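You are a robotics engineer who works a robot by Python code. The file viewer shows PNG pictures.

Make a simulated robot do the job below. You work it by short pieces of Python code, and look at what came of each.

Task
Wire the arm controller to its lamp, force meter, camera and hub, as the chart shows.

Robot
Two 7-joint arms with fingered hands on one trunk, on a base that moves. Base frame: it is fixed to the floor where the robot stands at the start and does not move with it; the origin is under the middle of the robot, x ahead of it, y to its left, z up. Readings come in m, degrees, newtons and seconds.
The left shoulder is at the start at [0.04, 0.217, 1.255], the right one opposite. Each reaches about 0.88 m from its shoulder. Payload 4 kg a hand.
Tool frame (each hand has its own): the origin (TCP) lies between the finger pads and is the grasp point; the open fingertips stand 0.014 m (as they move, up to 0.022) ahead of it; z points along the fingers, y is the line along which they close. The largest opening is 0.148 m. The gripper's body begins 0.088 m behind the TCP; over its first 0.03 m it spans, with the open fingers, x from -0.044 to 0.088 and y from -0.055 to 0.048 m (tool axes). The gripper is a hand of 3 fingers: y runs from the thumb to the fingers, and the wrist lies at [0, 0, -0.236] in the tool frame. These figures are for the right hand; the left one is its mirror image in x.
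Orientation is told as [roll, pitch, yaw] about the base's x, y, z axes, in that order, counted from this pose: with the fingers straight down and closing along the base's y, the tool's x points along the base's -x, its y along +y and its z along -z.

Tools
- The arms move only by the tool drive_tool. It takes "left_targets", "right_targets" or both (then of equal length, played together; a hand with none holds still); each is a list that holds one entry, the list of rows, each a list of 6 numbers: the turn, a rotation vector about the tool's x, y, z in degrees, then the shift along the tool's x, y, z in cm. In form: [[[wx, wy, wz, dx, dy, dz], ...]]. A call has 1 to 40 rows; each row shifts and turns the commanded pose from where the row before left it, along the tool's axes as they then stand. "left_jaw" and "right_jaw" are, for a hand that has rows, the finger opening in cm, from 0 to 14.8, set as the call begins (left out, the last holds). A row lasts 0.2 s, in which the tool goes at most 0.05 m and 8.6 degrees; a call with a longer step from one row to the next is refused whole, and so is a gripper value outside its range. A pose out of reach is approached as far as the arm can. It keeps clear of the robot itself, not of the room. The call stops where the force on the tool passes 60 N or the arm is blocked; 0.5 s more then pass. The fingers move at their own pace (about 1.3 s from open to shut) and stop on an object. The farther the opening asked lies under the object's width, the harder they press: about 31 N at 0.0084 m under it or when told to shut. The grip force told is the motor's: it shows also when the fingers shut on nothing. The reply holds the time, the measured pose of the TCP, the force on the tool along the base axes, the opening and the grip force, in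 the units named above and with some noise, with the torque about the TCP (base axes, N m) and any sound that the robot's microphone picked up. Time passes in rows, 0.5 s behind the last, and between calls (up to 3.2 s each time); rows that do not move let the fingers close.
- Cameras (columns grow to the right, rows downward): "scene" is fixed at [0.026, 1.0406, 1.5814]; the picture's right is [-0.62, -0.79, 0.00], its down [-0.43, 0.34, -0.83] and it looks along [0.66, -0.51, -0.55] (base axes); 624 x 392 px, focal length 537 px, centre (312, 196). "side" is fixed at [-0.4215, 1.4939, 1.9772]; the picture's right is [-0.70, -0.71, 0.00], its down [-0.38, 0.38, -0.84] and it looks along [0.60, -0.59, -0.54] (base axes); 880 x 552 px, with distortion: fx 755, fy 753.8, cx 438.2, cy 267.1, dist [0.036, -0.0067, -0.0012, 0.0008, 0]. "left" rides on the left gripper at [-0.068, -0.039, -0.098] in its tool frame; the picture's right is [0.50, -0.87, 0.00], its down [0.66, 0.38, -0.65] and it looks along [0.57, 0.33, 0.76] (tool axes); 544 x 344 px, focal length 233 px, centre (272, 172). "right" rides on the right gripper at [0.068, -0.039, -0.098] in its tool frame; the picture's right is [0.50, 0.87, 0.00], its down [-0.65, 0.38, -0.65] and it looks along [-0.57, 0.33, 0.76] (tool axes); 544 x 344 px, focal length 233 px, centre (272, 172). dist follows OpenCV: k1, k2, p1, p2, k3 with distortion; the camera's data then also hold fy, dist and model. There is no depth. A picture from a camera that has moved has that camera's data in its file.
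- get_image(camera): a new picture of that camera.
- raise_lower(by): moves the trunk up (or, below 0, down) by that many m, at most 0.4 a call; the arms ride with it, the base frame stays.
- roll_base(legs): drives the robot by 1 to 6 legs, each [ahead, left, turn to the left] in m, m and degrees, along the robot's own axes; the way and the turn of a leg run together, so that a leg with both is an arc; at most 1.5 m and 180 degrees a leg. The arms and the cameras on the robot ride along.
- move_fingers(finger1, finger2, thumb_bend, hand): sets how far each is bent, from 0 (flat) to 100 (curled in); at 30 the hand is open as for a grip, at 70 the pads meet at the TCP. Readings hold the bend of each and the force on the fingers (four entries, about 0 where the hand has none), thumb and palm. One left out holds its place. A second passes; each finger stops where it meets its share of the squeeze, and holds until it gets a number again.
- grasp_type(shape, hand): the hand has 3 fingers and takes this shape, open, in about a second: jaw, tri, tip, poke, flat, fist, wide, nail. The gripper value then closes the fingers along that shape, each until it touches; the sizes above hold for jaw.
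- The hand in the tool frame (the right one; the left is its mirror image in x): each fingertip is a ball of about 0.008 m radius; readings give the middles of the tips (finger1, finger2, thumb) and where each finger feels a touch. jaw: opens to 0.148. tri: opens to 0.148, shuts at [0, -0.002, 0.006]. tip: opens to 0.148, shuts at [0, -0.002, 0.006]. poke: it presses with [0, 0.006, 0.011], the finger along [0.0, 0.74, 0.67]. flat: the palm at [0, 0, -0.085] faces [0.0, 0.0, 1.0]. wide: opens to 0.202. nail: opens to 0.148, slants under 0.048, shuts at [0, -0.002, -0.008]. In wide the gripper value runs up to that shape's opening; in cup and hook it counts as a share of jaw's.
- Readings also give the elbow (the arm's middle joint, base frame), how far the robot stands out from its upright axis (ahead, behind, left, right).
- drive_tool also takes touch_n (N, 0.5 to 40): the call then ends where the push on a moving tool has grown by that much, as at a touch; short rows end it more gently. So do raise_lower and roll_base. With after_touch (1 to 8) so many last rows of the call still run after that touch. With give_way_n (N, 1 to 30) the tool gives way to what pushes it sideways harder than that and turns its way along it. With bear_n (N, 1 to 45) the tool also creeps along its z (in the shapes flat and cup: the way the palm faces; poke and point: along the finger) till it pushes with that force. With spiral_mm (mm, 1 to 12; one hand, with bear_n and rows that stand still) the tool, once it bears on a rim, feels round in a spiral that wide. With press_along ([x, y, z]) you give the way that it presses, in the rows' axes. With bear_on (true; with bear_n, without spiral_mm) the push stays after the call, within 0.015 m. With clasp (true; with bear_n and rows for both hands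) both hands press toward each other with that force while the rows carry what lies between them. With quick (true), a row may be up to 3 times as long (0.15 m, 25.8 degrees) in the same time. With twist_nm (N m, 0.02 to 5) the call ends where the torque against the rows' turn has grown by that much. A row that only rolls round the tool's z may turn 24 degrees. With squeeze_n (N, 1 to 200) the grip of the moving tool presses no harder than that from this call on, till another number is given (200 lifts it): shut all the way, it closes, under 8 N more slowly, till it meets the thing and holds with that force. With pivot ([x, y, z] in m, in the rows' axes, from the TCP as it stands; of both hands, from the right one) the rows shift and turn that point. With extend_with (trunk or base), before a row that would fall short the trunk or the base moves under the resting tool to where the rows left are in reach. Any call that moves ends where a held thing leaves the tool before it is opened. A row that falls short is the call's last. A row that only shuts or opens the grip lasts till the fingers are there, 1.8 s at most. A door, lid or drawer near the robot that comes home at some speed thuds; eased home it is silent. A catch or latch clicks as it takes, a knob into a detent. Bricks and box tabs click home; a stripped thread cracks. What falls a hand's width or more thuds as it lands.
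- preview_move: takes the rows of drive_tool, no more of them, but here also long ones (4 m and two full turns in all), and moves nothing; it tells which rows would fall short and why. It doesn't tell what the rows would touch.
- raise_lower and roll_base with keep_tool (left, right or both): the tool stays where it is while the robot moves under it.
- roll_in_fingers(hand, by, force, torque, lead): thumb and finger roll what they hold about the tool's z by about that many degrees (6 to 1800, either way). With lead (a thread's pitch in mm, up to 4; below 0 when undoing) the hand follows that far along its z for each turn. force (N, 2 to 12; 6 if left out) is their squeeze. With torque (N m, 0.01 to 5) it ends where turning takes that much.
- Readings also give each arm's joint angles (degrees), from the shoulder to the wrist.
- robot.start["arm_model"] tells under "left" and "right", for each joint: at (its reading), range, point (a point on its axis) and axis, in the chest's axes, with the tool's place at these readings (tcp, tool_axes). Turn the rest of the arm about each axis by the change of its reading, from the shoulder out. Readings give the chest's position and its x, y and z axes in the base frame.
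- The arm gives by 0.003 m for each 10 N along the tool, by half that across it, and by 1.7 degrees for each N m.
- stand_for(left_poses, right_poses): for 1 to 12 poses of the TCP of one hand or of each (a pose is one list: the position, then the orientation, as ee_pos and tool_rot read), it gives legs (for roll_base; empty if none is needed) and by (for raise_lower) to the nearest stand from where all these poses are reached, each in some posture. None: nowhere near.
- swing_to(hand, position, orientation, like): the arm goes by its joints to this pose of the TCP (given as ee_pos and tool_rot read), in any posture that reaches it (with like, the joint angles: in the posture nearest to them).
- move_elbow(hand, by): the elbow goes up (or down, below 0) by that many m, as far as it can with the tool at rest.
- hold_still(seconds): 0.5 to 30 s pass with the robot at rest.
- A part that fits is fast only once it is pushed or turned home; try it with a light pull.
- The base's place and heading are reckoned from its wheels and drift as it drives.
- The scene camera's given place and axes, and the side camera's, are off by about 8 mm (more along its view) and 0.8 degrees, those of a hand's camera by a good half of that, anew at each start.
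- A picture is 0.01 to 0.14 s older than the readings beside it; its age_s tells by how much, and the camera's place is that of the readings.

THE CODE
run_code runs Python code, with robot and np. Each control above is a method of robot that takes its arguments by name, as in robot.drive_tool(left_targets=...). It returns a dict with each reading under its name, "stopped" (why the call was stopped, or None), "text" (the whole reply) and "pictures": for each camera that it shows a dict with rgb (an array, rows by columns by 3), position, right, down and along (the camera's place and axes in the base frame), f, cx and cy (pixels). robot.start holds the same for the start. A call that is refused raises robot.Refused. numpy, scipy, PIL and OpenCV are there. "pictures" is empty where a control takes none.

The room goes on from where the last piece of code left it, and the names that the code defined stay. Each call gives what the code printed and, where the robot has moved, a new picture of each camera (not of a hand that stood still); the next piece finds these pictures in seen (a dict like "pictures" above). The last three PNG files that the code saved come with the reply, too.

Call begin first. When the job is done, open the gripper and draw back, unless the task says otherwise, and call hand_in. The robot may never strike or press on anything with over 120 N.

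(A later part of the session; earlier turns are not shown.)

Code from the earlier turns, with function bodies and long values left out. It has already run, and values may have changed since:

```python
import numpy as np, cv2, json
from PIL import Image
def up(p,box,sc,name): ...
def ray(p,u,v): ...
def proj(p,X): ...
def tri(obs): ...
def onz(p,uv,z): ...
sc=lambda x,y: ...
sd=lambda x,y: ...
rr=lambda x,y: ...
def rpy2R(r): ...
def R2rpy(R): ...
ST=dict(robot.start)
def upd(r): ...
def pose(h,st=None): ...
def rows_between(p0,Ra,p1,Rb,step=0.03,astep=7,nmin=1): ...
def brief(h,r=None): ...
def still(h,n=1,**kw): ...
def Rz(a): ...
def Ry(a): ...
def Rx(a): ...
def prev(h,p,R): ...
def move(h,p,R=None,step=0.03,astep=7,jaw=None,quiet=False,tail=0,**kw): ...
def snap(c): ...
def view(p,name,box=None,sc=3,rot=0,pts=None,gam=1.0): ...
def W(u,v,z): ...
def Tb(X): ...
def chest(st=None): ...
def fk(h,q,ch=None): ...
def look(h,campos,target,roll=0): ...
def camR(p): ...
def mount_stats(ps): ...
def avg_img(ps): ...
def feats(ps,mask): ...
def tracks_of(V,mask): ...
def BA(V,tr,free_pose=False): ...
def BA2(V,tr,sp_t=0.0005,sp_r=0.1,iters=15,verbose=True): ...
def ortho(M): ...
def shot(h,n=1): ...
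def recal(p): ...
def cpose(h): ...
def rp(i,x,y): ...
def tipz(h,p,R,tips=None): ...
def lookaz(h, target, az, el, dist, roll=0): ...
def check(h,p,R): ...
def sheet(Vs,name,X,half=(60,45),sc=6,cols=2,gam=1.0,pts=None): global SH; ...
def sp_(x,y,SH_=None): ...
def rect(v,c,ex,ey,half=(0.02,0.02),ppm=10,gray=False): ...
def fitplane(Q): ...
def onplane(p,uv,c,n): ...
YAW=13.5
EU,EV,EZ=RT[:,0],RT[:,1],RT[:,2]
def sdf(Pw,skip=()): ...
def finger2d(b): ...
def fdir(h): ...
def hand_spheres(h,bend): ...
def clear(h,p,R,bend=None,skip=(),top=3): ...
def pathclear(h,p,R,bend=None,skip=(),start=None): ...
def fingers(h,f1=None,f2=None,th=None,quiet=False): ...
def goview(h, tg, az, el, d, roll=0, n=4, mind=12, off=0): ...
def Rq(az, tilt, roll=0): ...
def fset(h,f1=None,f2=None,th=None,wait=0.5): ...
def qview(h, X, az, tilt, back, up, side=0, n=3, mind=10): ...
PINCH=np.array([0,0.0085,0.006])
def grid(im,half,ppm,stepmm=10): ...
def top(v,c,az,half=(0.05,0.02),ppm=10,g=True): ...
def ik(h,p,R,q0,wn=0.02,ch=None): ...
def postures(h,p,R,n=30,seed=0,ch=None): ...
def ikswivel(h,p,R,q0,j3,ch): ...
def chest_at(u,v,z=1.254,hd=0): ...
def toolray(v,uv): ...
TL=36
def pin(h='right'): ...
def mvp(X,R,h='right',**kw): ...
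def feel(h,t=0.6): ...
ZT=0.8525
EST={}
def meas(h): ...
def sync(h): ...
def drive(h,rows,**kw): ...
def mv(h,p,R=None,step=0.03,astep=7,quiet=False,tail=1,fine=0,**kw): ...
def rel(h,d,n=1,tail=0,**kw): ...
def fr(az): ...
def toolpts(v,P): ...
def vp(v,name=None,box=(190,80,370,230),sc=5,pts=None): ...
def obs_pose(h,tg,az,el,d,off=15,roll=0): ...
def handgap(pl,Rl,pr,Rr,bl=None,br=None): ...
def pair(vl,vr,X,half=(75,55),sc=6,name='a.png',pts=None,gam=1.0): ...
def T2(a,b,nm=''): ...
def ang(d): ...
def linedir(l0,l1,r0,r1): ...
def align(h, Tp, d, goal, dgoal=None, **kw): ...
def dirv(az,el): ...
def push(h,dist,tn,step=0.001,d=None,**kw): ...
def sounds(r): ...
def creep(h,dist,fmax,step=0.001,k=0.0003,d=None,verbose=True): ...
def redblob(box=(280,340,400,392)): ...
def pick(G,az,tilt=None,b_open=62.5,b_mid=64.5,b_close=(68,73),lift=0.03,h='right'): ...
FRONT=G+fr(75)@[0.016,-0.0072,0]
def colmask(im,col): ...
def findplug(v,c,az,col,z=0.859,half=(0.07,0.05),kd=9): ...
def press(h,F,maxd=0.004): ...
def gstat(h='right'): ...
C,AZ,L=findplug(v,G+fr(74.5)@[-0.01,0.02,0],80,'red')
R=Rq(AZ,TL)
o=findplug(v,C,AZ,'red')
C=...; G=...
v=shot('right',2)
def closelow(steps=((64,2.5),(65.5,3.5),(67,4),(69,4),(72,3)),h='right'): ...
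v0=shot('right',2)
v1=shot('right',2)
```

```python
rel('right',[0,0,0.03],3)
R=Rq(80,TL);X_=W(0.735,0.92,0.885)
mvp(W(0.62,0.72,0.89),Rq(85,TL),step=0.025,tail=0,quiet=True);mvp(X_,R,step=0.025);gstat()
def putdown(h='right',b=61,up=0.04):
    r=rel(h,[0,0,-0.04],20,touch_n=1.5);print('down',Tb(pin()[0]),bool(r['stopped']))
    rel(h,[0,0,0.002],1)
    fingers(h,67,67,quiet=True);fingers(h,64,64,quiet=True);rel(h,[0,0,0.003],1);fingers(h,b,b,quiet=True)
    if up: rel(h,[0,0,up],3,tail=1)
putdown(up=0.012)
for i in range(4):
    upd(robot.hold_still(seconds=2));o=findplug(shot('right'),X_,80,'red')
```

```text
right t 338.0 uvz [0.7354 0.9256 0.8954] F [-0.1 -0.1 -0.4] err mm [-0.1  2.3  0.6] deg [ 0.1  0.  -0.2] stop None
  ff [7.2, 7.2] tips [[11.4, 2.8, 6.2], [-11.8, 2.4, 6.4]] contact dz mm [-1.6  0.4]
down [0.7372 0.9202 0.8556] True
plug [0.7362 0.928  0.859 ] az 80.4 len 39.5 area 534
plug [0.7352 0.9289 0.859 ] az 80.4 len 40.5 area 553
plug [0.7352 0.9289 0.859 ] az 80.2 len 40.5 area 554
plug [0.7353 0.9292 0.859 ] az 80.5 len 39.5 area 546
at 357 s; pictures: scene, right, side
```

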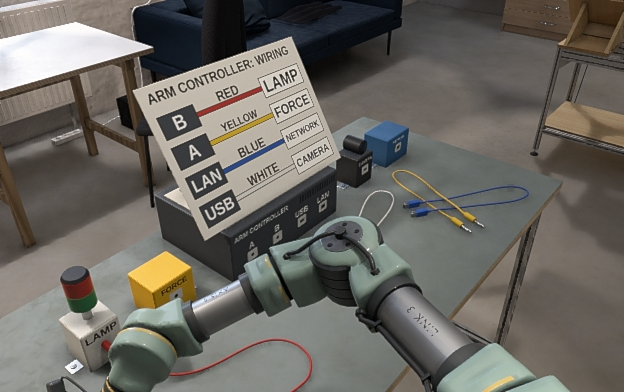

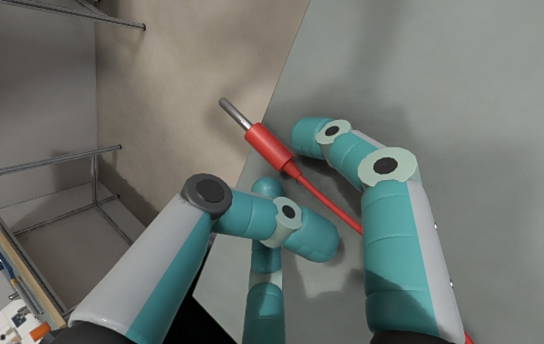

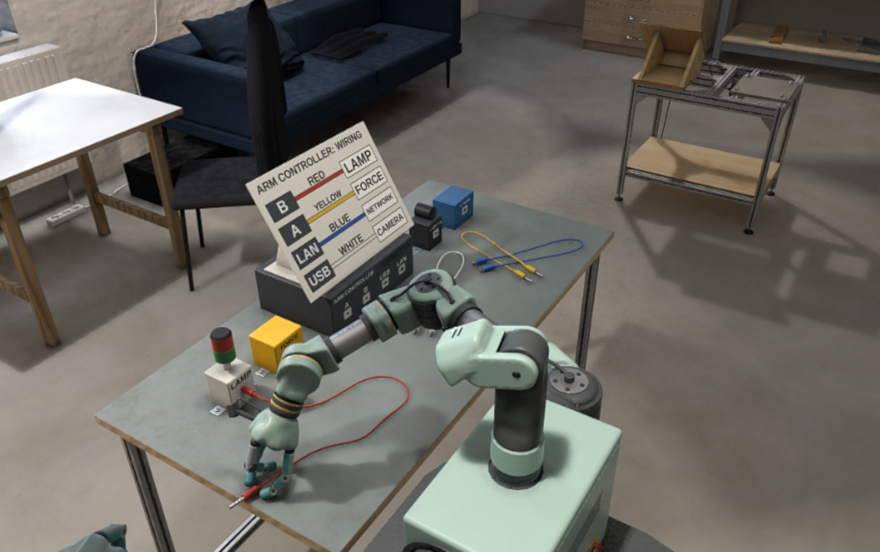

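```python
v=shot('right');print([Tb(onz(v,uv,ZT)) for uv in[(309,5),(268,105),(215,240)]])
C,AZ,L=findplug(v,X_,80,'red')
G=C-fr(AZ)[:,0]*0.004;R=Rq(AZ,TL)
mvp(G+[0,0,0.007],R,step=0.01,quiet=True)
r=rel('right',[0,0,-0.010],8,touch_n=1.5);gstat()
closelow(((64,2.0),(65.5,2.5),(67,2.5),(69,2.5),(72,2)))
rel('right',[0,0,0.006],3,tail=1);gstat()
```

```text
[array([0.8062, 0.9439, 0.8525]), array([0.7548, 0.9447, 0.8525]), array([0.6264, 0.9446, 0.8525])]
plug [0.7352 0.9289 0.859 ] az 80.2 len 40.5 area 554
right t 358.2 uvz [0.7362 0.9285 0.8736] F [-0.6  0.  -0.5] err mm [ 1.1  0.2 -2.2] deg [-0.2  0.2  0.2] stop stopped in row 2 (right hand): the held thing left the tool; the commanded pose is now the measured one
  ff [2.0, 0.8] tips [[21.2, 11.2, 7.6], [-20.9, 12.7, 5.9]] contact dz mm [ -9.9 -10.2]
64 Fz 2.9 z 0.8588  ff [1.6, 1.6] tips [[15.8, 9.2, 5.7], [-19.0, 11.3, 3.6]] contact dz mm [-8.8 -9.1]
65.5 Fz 3.4 z 0.8585  ff [1.9, 1.5] tips [[17.1, 6.1, 7.3], [-10.2, 6.8, 7.1]] contact dz mm [-8.6 -7.3]
67 Fz 3.0 z 0.8588  ff [4.2, 0.0] tips [[11.5, 18.5, 0.6], [-12.1, 7.4, 5.8]] 
69 Fz 2.5 z 0.8584  ff [1.3, 2.2] tips [[8.8, 4.2, 5.9], [-8.3, 5.1, 6.6]] contact dz mm [-10.   -9.3]
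72 Fz 1.4 z 0.8546  ff [1.0, 1.2] tips [[5.9, 2.8, 3.9], [-5.8, 2.0, 3.7]] contact dz mm [-8.8 -4. ]
  ff [0.1, 0.1] tips [[5.6, 2.4, 4.0], [-5.3, 1.5, 4.0]] contact dz mm [-9.  -4.1]
at 384 s; pictures: scene, right, side
```

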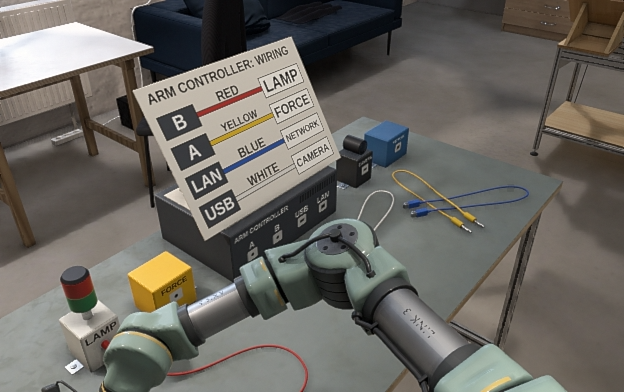

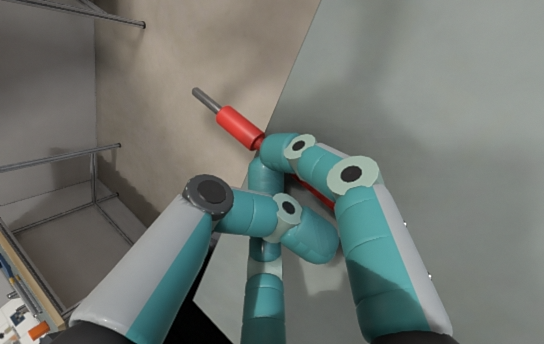

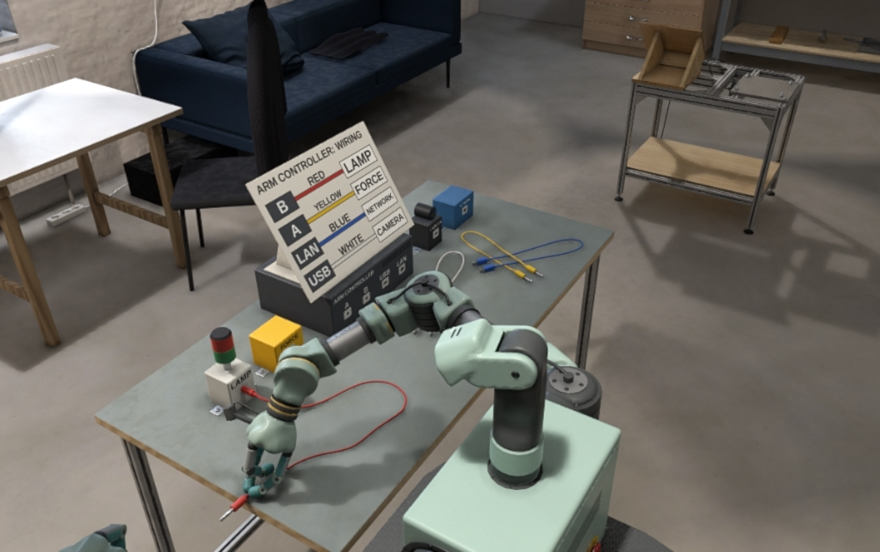

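```python
vl=shot('left',3);vr=shot('right',3);Xq=pin()[0]
sheet([vl,vr],'a.png',Xq+W(0,0.015,-0.005),(75,60),6,gam=0.8)
view(robot.get_image(camera='side')['pictures']['side'],'b.png',box=(200,430,340,540),sc=8)
print(Tb(Xq),ST['time'])
```

```text
[0.7347 0.9265 0.8597] 383.6
at 384 s; pictures: a.png, b.png
```

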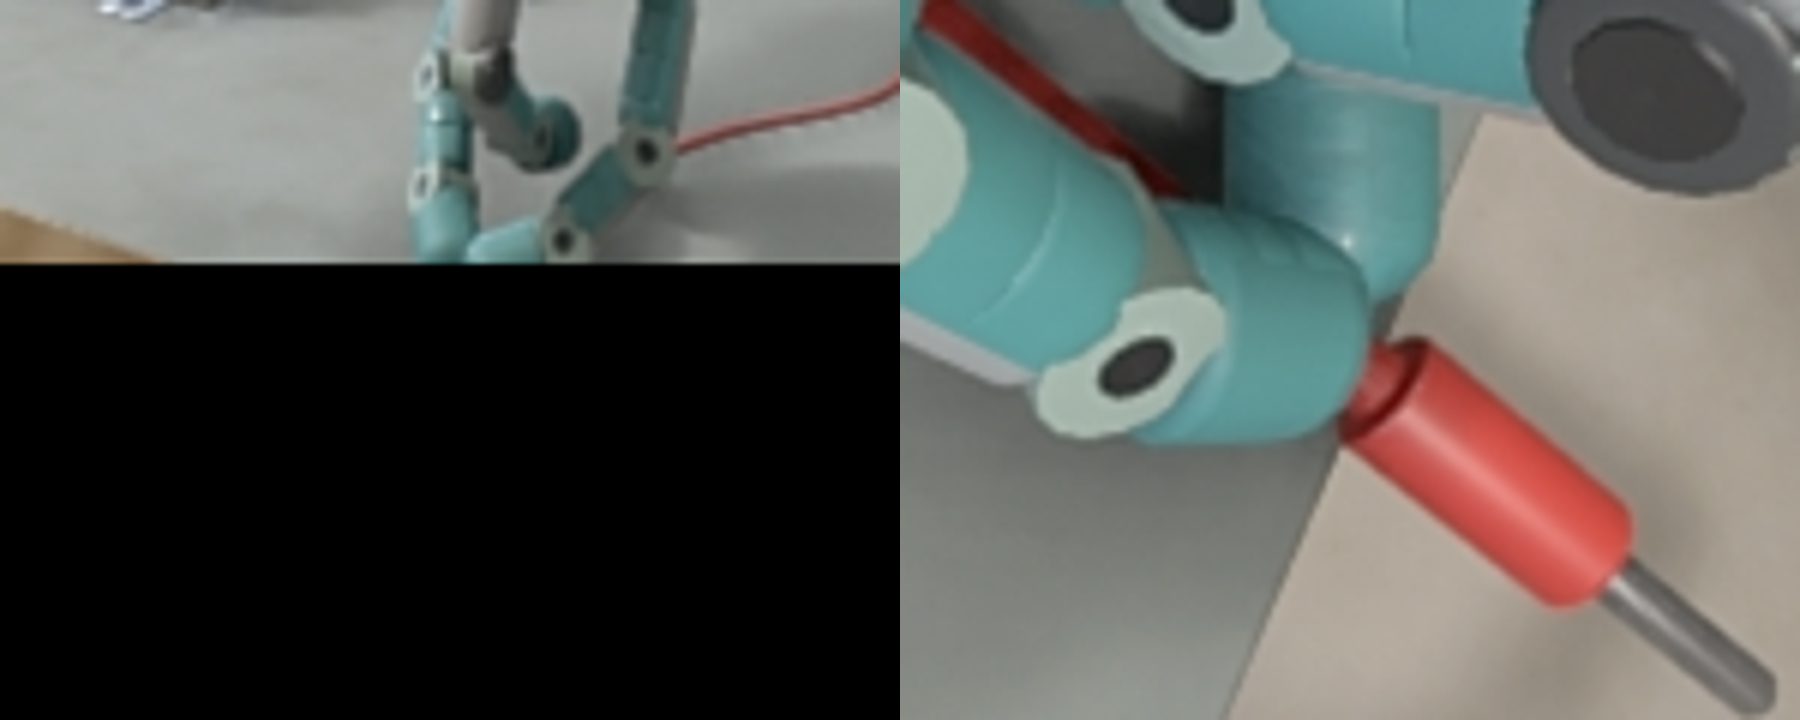

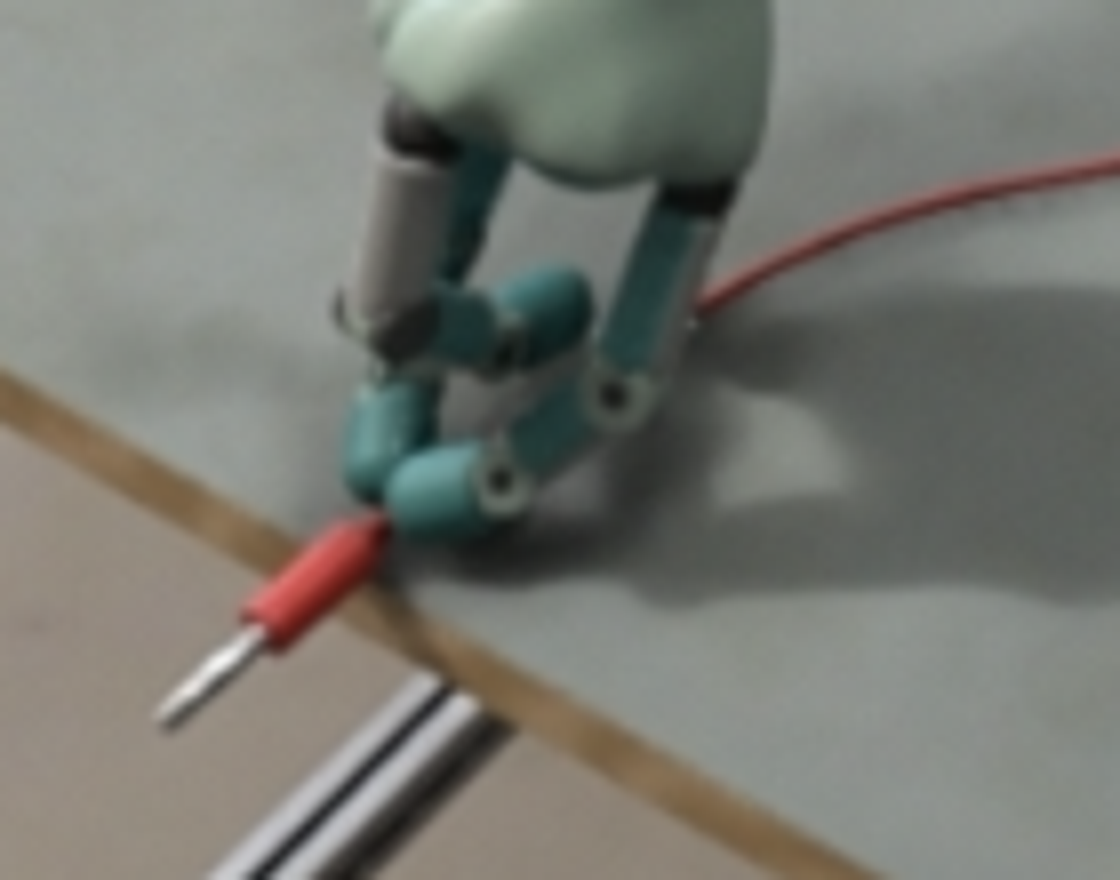

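```python
sync('right')
r=rel('right',[0,0,-0.006],12,touch_n=1.5);print(r['stopped'],feel('right'),Tb(pin()[0]));gstat()
v0=shot('right',2)
r=rel('right',-fr(80)[:,0]*0.008,8,tail=2);print(r['stopped'],Tb(r['right_mean force']),Tb(pin()[0]));gstat()
v1=shot('right',2)
Image.fromarray(np.hstack([vp(v0,box=(170,60,350,210)),vp(v1,box=(170,60,350,210))])).save('a.png')
```

```text
stopped in row 12 (right hand): the force on the tool changed by as much as was asked; the commanded pose now lies on the row's line, as far along as the tool got [ 0.222  -0.6601  0.88  ] [0.736  0.925  0.8549]
  ff [0.0, 0.1] tips [[5.6, 2.4, 4.0], [-5.3, 1.5, 4.0]] contact dz mm [-9.  -4.1]
None [0.2968 0.6795 0.64  ] [0.7353 0.9192 0.8534]
  ff [0.0, 0.1] tips [[4.7, 0.6, 3.8], [-5.3, 1.5, 4.0]] contact dz mm [-10.2  -4.1]
at 390 s; pictures: scene, right, side, a.png
```

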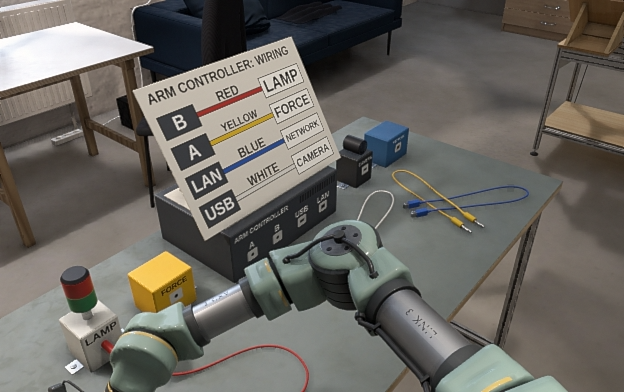

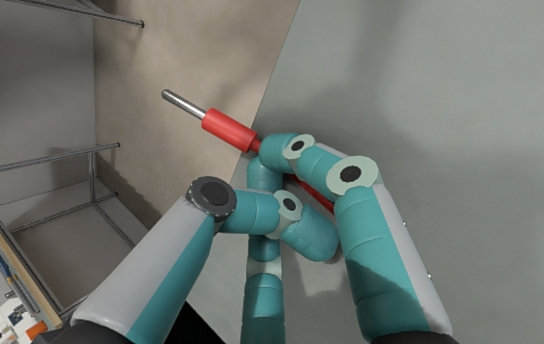

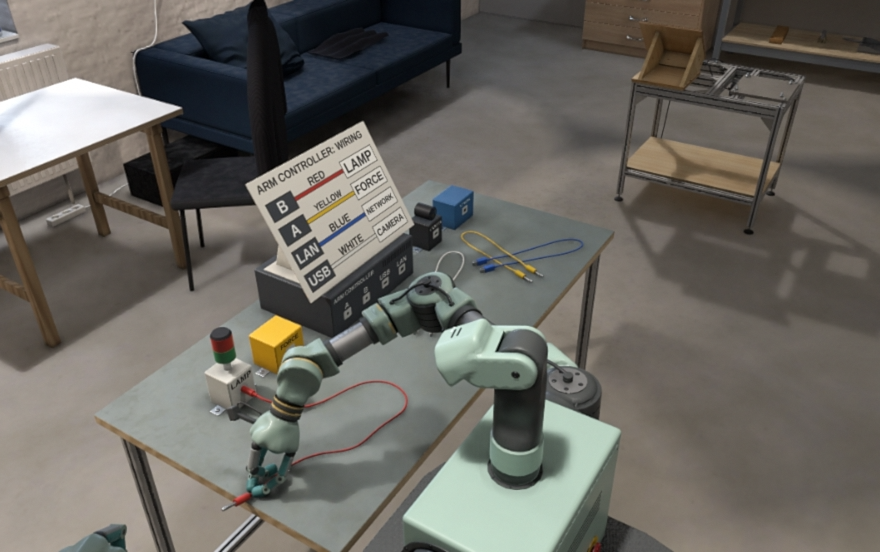

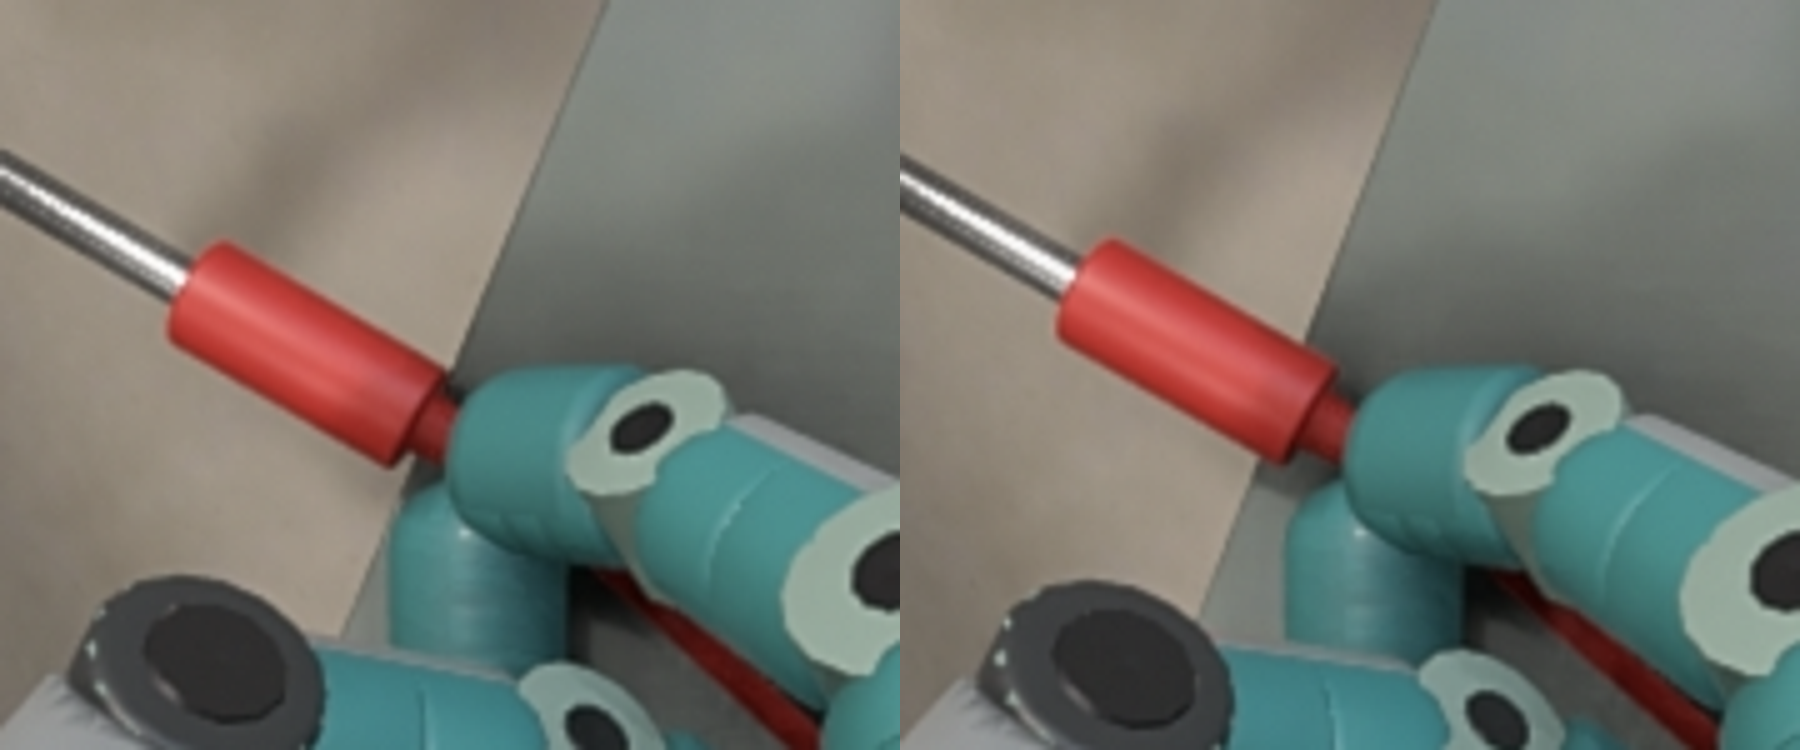

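```python
ims=[]
for dist in(0.02,0.03,0.04,0.04):
    f=feel('right')[2]
    dz=-0.0004 if f<0.8 else (0.0003 if f>2.5 else 0)
    r=rel('right',-fr(85)[:,0]*dist+[0,0,dz],int(dist*400),tail=2);print(r['stopped'],Tb(r['right_mean force']),Tb(pin()[0]))
    v=shot('right',1);ims.append(vp(v,box=(140,50,350,210),sc=4))
    m=colmask(v['rgb'][110:160,215:255],'red').mean();print(m)
    if m<0.15: break
while len(ims)<4: ims.append(ims[-1]*0)
Image.fromarray(np.vstack([np.hstack(ims[:2]),np.hstack(ims[2:])])).save('a.png')
```

```text
None [0.3665 0.7553 1.08  ] [0.7309 0.8987 0.8534]
0.531
None [0.2766 0.2524 0.59  ] [0.729  0.8678 0.8542]
0.5255
None [-0.103   0.6418  0.82  ] [0.7263 0.8298 0.8543]
0.527
None [0.4077 0.4986 0.04  ] [0.7232 0.7885 0.8546]
0.5105
at 406 s; pictures: scene, right, side, a.png
```

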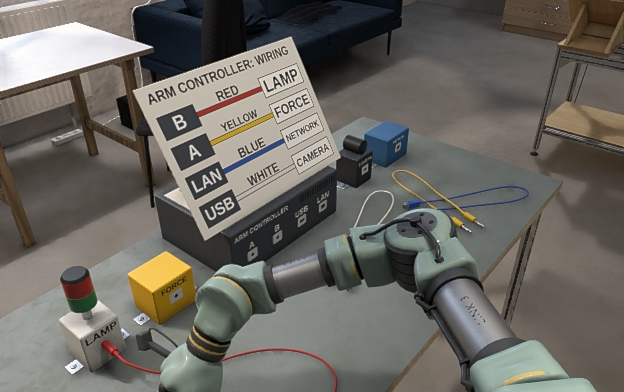

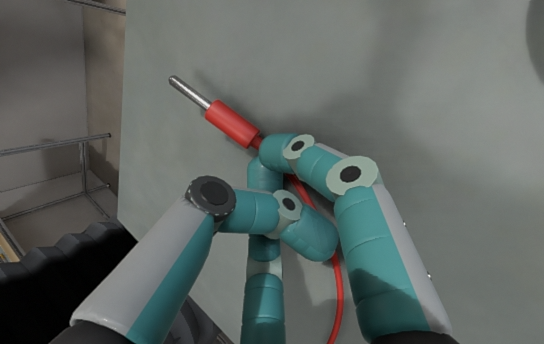

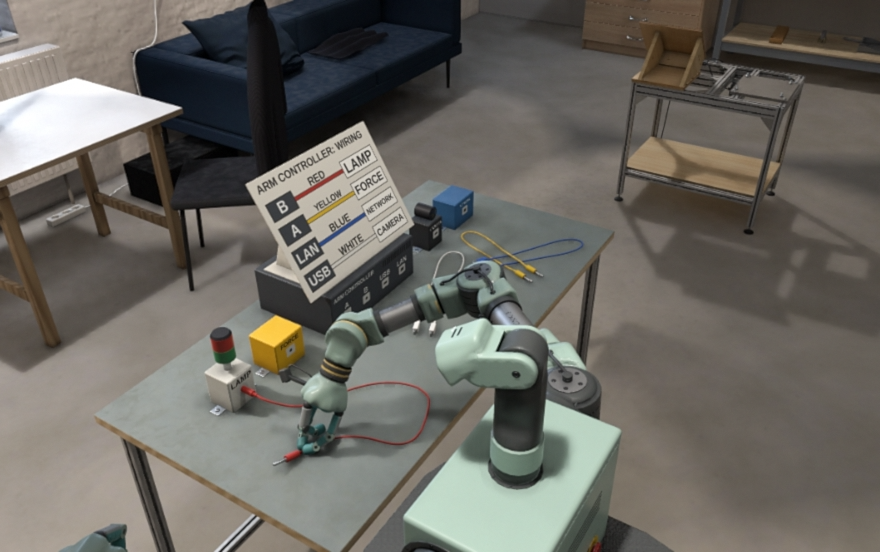

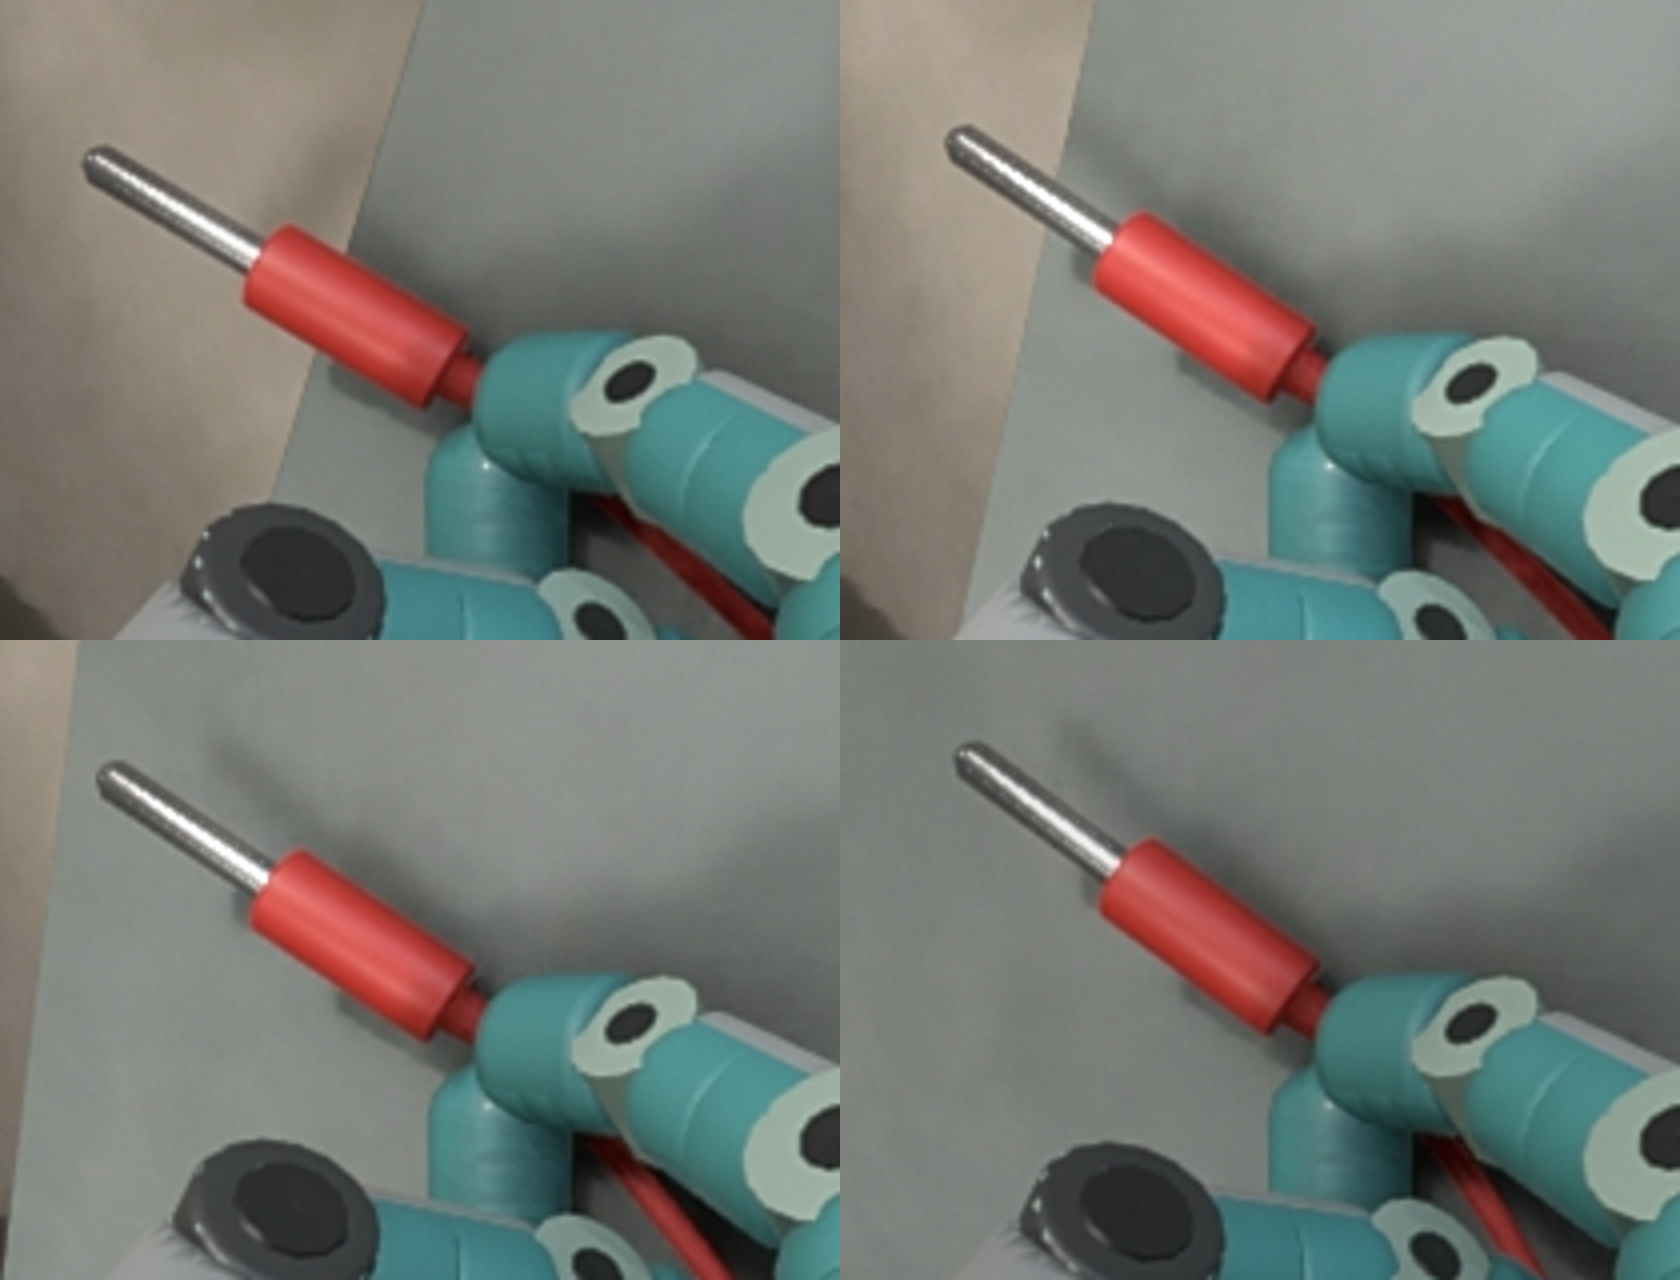

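```python
rel('right',[0,0,0.008],8);rel('right',[0,0,0.02],2)
fingers('right',60,60)
for i in range(4):
    upd(robot.hold_still(seconds=2.5));o=findplug(shot('right'),W(0.727,0.815,0.859),85,'red',kd=10.5)
```

```text
right bend [60.0, 60.0, 100.0] ff [0.1, 0.0, 0.0, 0.1, 0.1, 0.1] tips [[23.1, 12.9, 5.7], [-23.2, 12.9, 5.3], [0.3, 27.5, -40.4]] F [1.3, 0.5, 0.6] None
plug [0.7294 0.8239 0.859 ] az 79.4 len 36.8 area 508
plug [0.7294 0.8238 0.859 ] az 79.1 len 36.6 area 506
plug [0.7294 0.8238 0.859 ] az 79.3 len 36.6 area 507
plug [0.7294 0.8238 0.859 ] az 79.2 len 36.6 area 505
at 421 s; pictures: scene, right, side
```

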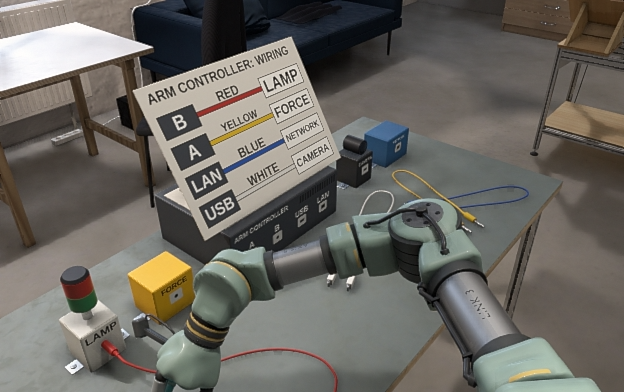

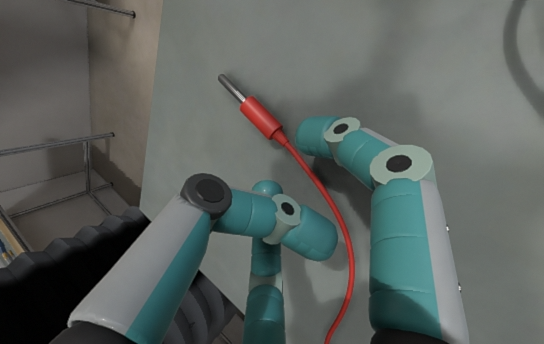

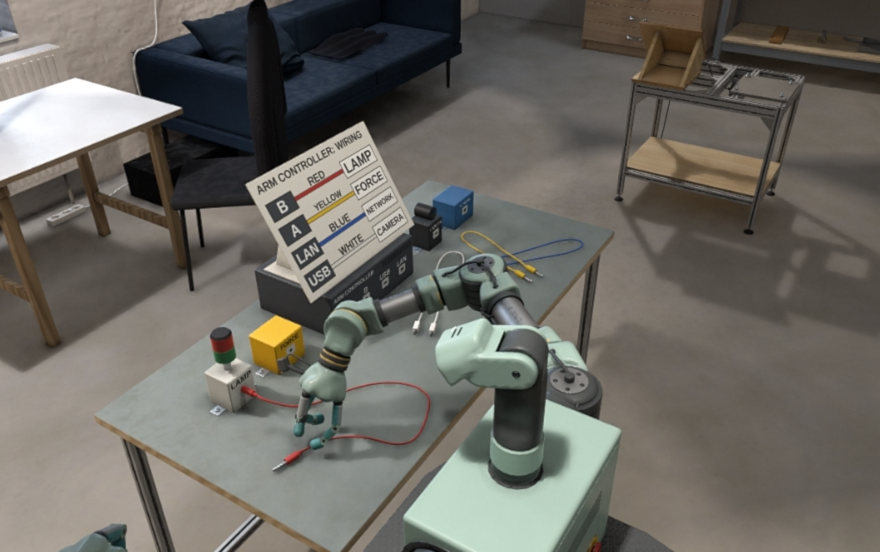

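```python
mvp(W(0.66,0.74,1.02),Rq(60,TL))
def base(): return Tb(np.array(ST['robot x, y, heading'][:2]+[0.]))[:2].round(4),ST['robot x, y, heading'][2]
def gobase(v,u=0.175,**kw):
    (u0,v0),hd=base();d=Rz(YAW-hd)@np.array([u-u0,v-v0,0])
    r=upd(robot.roll_base(legs=[[float(d[0]),float(d[1]),0.0]],**kw));sync('left');sync('right');print('base',base(),r['stopped'])
gobase(0.24)
v=shot('right',3)
c=W(0.72,-0.02,0.857)
def plan(v,c,half,ppm,step=50):
    # plan view: up = +u, left = +v
    return grid(rect(v,c,-EV,-EU,half,ppm),half,ppm,step)
Image.fromarray(plan(v,c,(0.25,0.2),3)).save('a.png')
```

```text
right t 422.5 uvz [0.6616 0.7427 1.0318] F [-0.4 -0.4  0.2] err mm [-0.  -0.2  2. ] deg [-0.1  0.1  0.2] stop None
base (array([0.1719, 0.2335]), 13.0) None
at 426 s; pictures: scene, right, left, side, a.png
```

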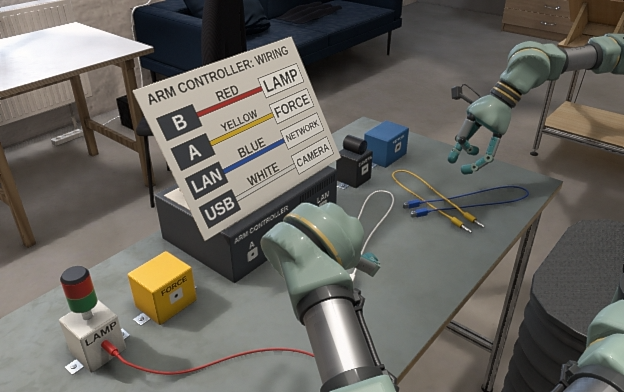

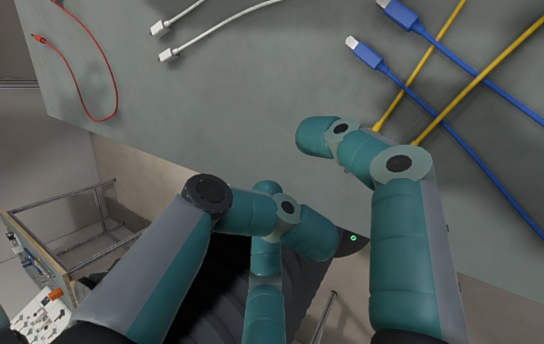

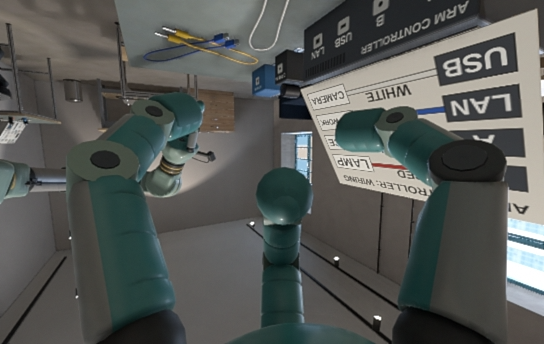

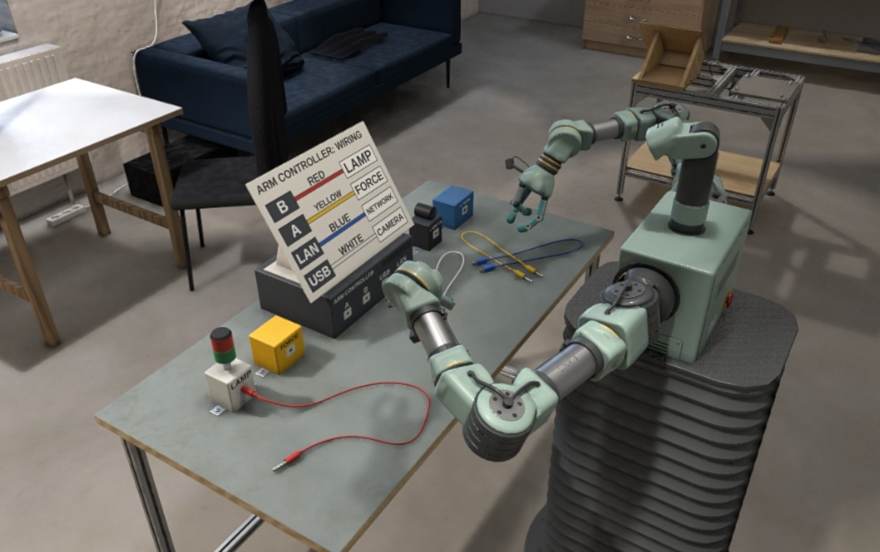

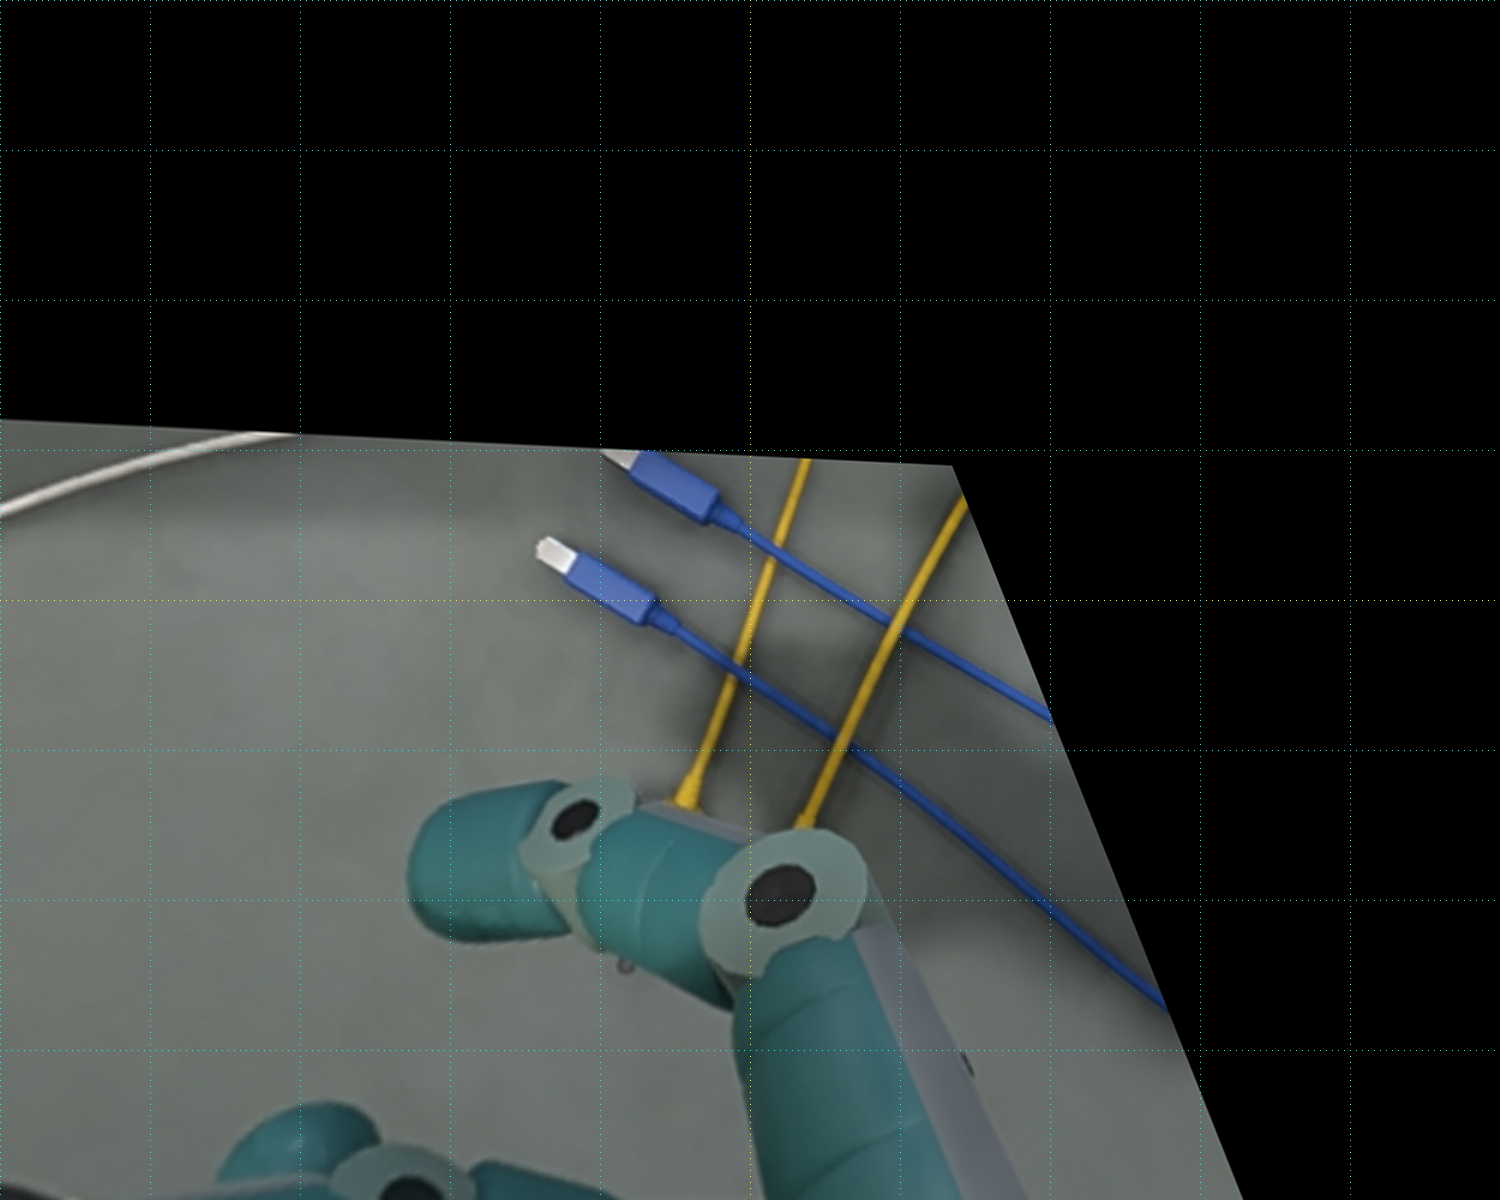

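```python
Y1=W(0.628,-0.033,0.859)
for tl in(15,25,36):
    R=Rq(157,tl);p=Y1+[0,0,0.03]-R@PINCH
    print(tl,check('right',p,R)[:200],pathclear('right',p,R),ik('right',p,R,[90,40,-100,90,-60,50,-130])[0].round())
```

```text
15 every row is in reach ('table/f1', 27.3) [ 111.   41. -132.   97.  -84.   80. -141.]
25 every row is in reach ('table/f1', 26.5) [ 107.   39. -131.   86.  -78.   91. -155.]
36 every row is in reach ('table/f1', 25.7) [ 101.   35. -130.   72.  -75.  106. -170.]
at 426 s; pictures: scene, side
```

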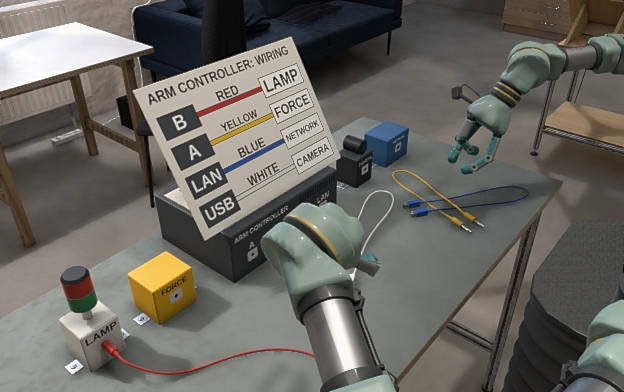

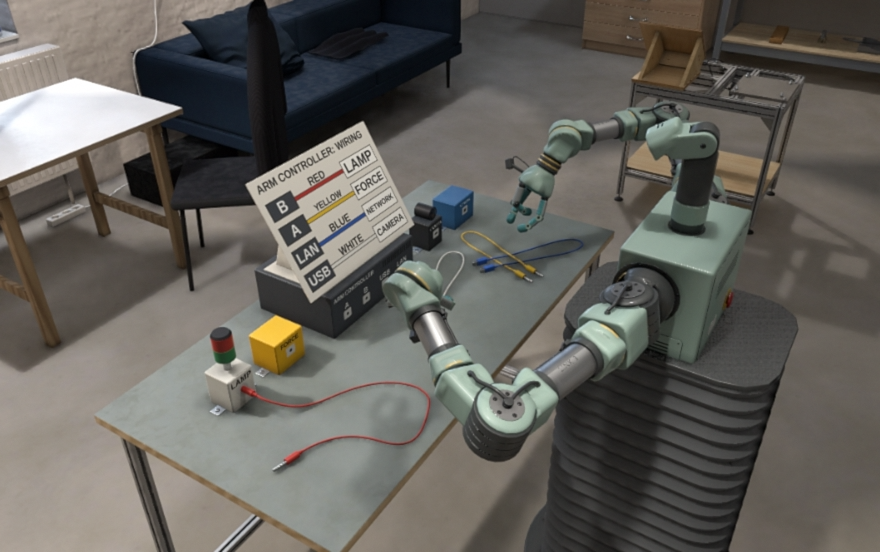

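```python
def findplug(v,c,az,col,z=0.859,half=(0.06,0.04),kd=10,show=None):
    c=np.array([c[0],c[1],z]);ppm=4
    for it in range(2):
        im=top(v,c,az,half,ppm,g=False);m=colmask(im,col).astype(np.uint8)
        m=cv2.morphologyEx(m,cv2.MORPH_CLOSE,np.ones((5,5),np.uint8))
        m=cv2.morphologyEx(m,cv2.MORPH_OPEN,cv2.getStructuringElement(cv2.MORPH_ELLIPSE,(int(kd*ppm)+1,)*2))
        n,lab,st,cen=cv2.connectedComponentsWithStats(m);H_,W_=m.shape
        if n<2: print('no plug');return None
        i=1+np.argmin(np.linalg.norm(cen[1:]-[W_/2,H_/2],axis=1));ys,xs=np.nonzero(lab==i)
        P=np.stack([xs+.5-W_/2,-(ys+.5-H_/2)],1)/ppm;mu=P.mean(0)
        if it==0: d=np.linalg.svd(P-mu,full_matrices=False)[2][0];d*=np.sign(d[0]);off=mu
        else:
            s1=P[:,0].max();ss=np.arange(s1-24,s1-6,1.0);mid=[]
            for s_ in ss:
                y=P[abs(P[:,0]-s_)<0.5,1]
                if len(y): mid.append((s_,(y.max()+y.min())/2,y.max()-y.min()))
            mid=np.array(mid);k=np.polyfit(mid[:,0],mid[:,1],1);d=np.array([1,k[0]])
            vd=c-v['position'];ext=6.5*abs(vd@fr(az)[:,0])/abs(vd[2])*0.8
            off=np.array([s1-ext,np.polyval(k,s1-ext)])
        c=c+fr(az)@[off[0]/1000,off[1]/1000,0];az=az+np.degrees(np.arctan2(d[1],d[0]))
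    print('plug front',Tb(c),'az %.1f width %.1f..%.1f len %.1f'%(az,mid[:,2].min(),mid[:,2].max(),np.ptp(P[:,0])))
    if show: Image.fromarray(top(v,c,az,(0.06,0.025),10)).save(show)
    return c,az
R=Rq(157,15);mvp(Y1+fr(157)@[-0.025,-0.004,0.028],R)
v=shot('right',3);FRONT,AZ=findplug(v,Y1,157,'yellow',show='a.png')
```

```text
right t 429.7 uvz [ 0.6466 -0.0336  0.8946] F [0.2 0.3 1.3] err mm [ 0.1  2.9 -0.4] deg [-0.1  0.1  0. ] stop None
plug front [ 0.6129 -0.0262  0.859 ] az 160.5 width 15.8..16.0 len 35.2
at 430 s; pictures: scene, right, left, side, a.png
```

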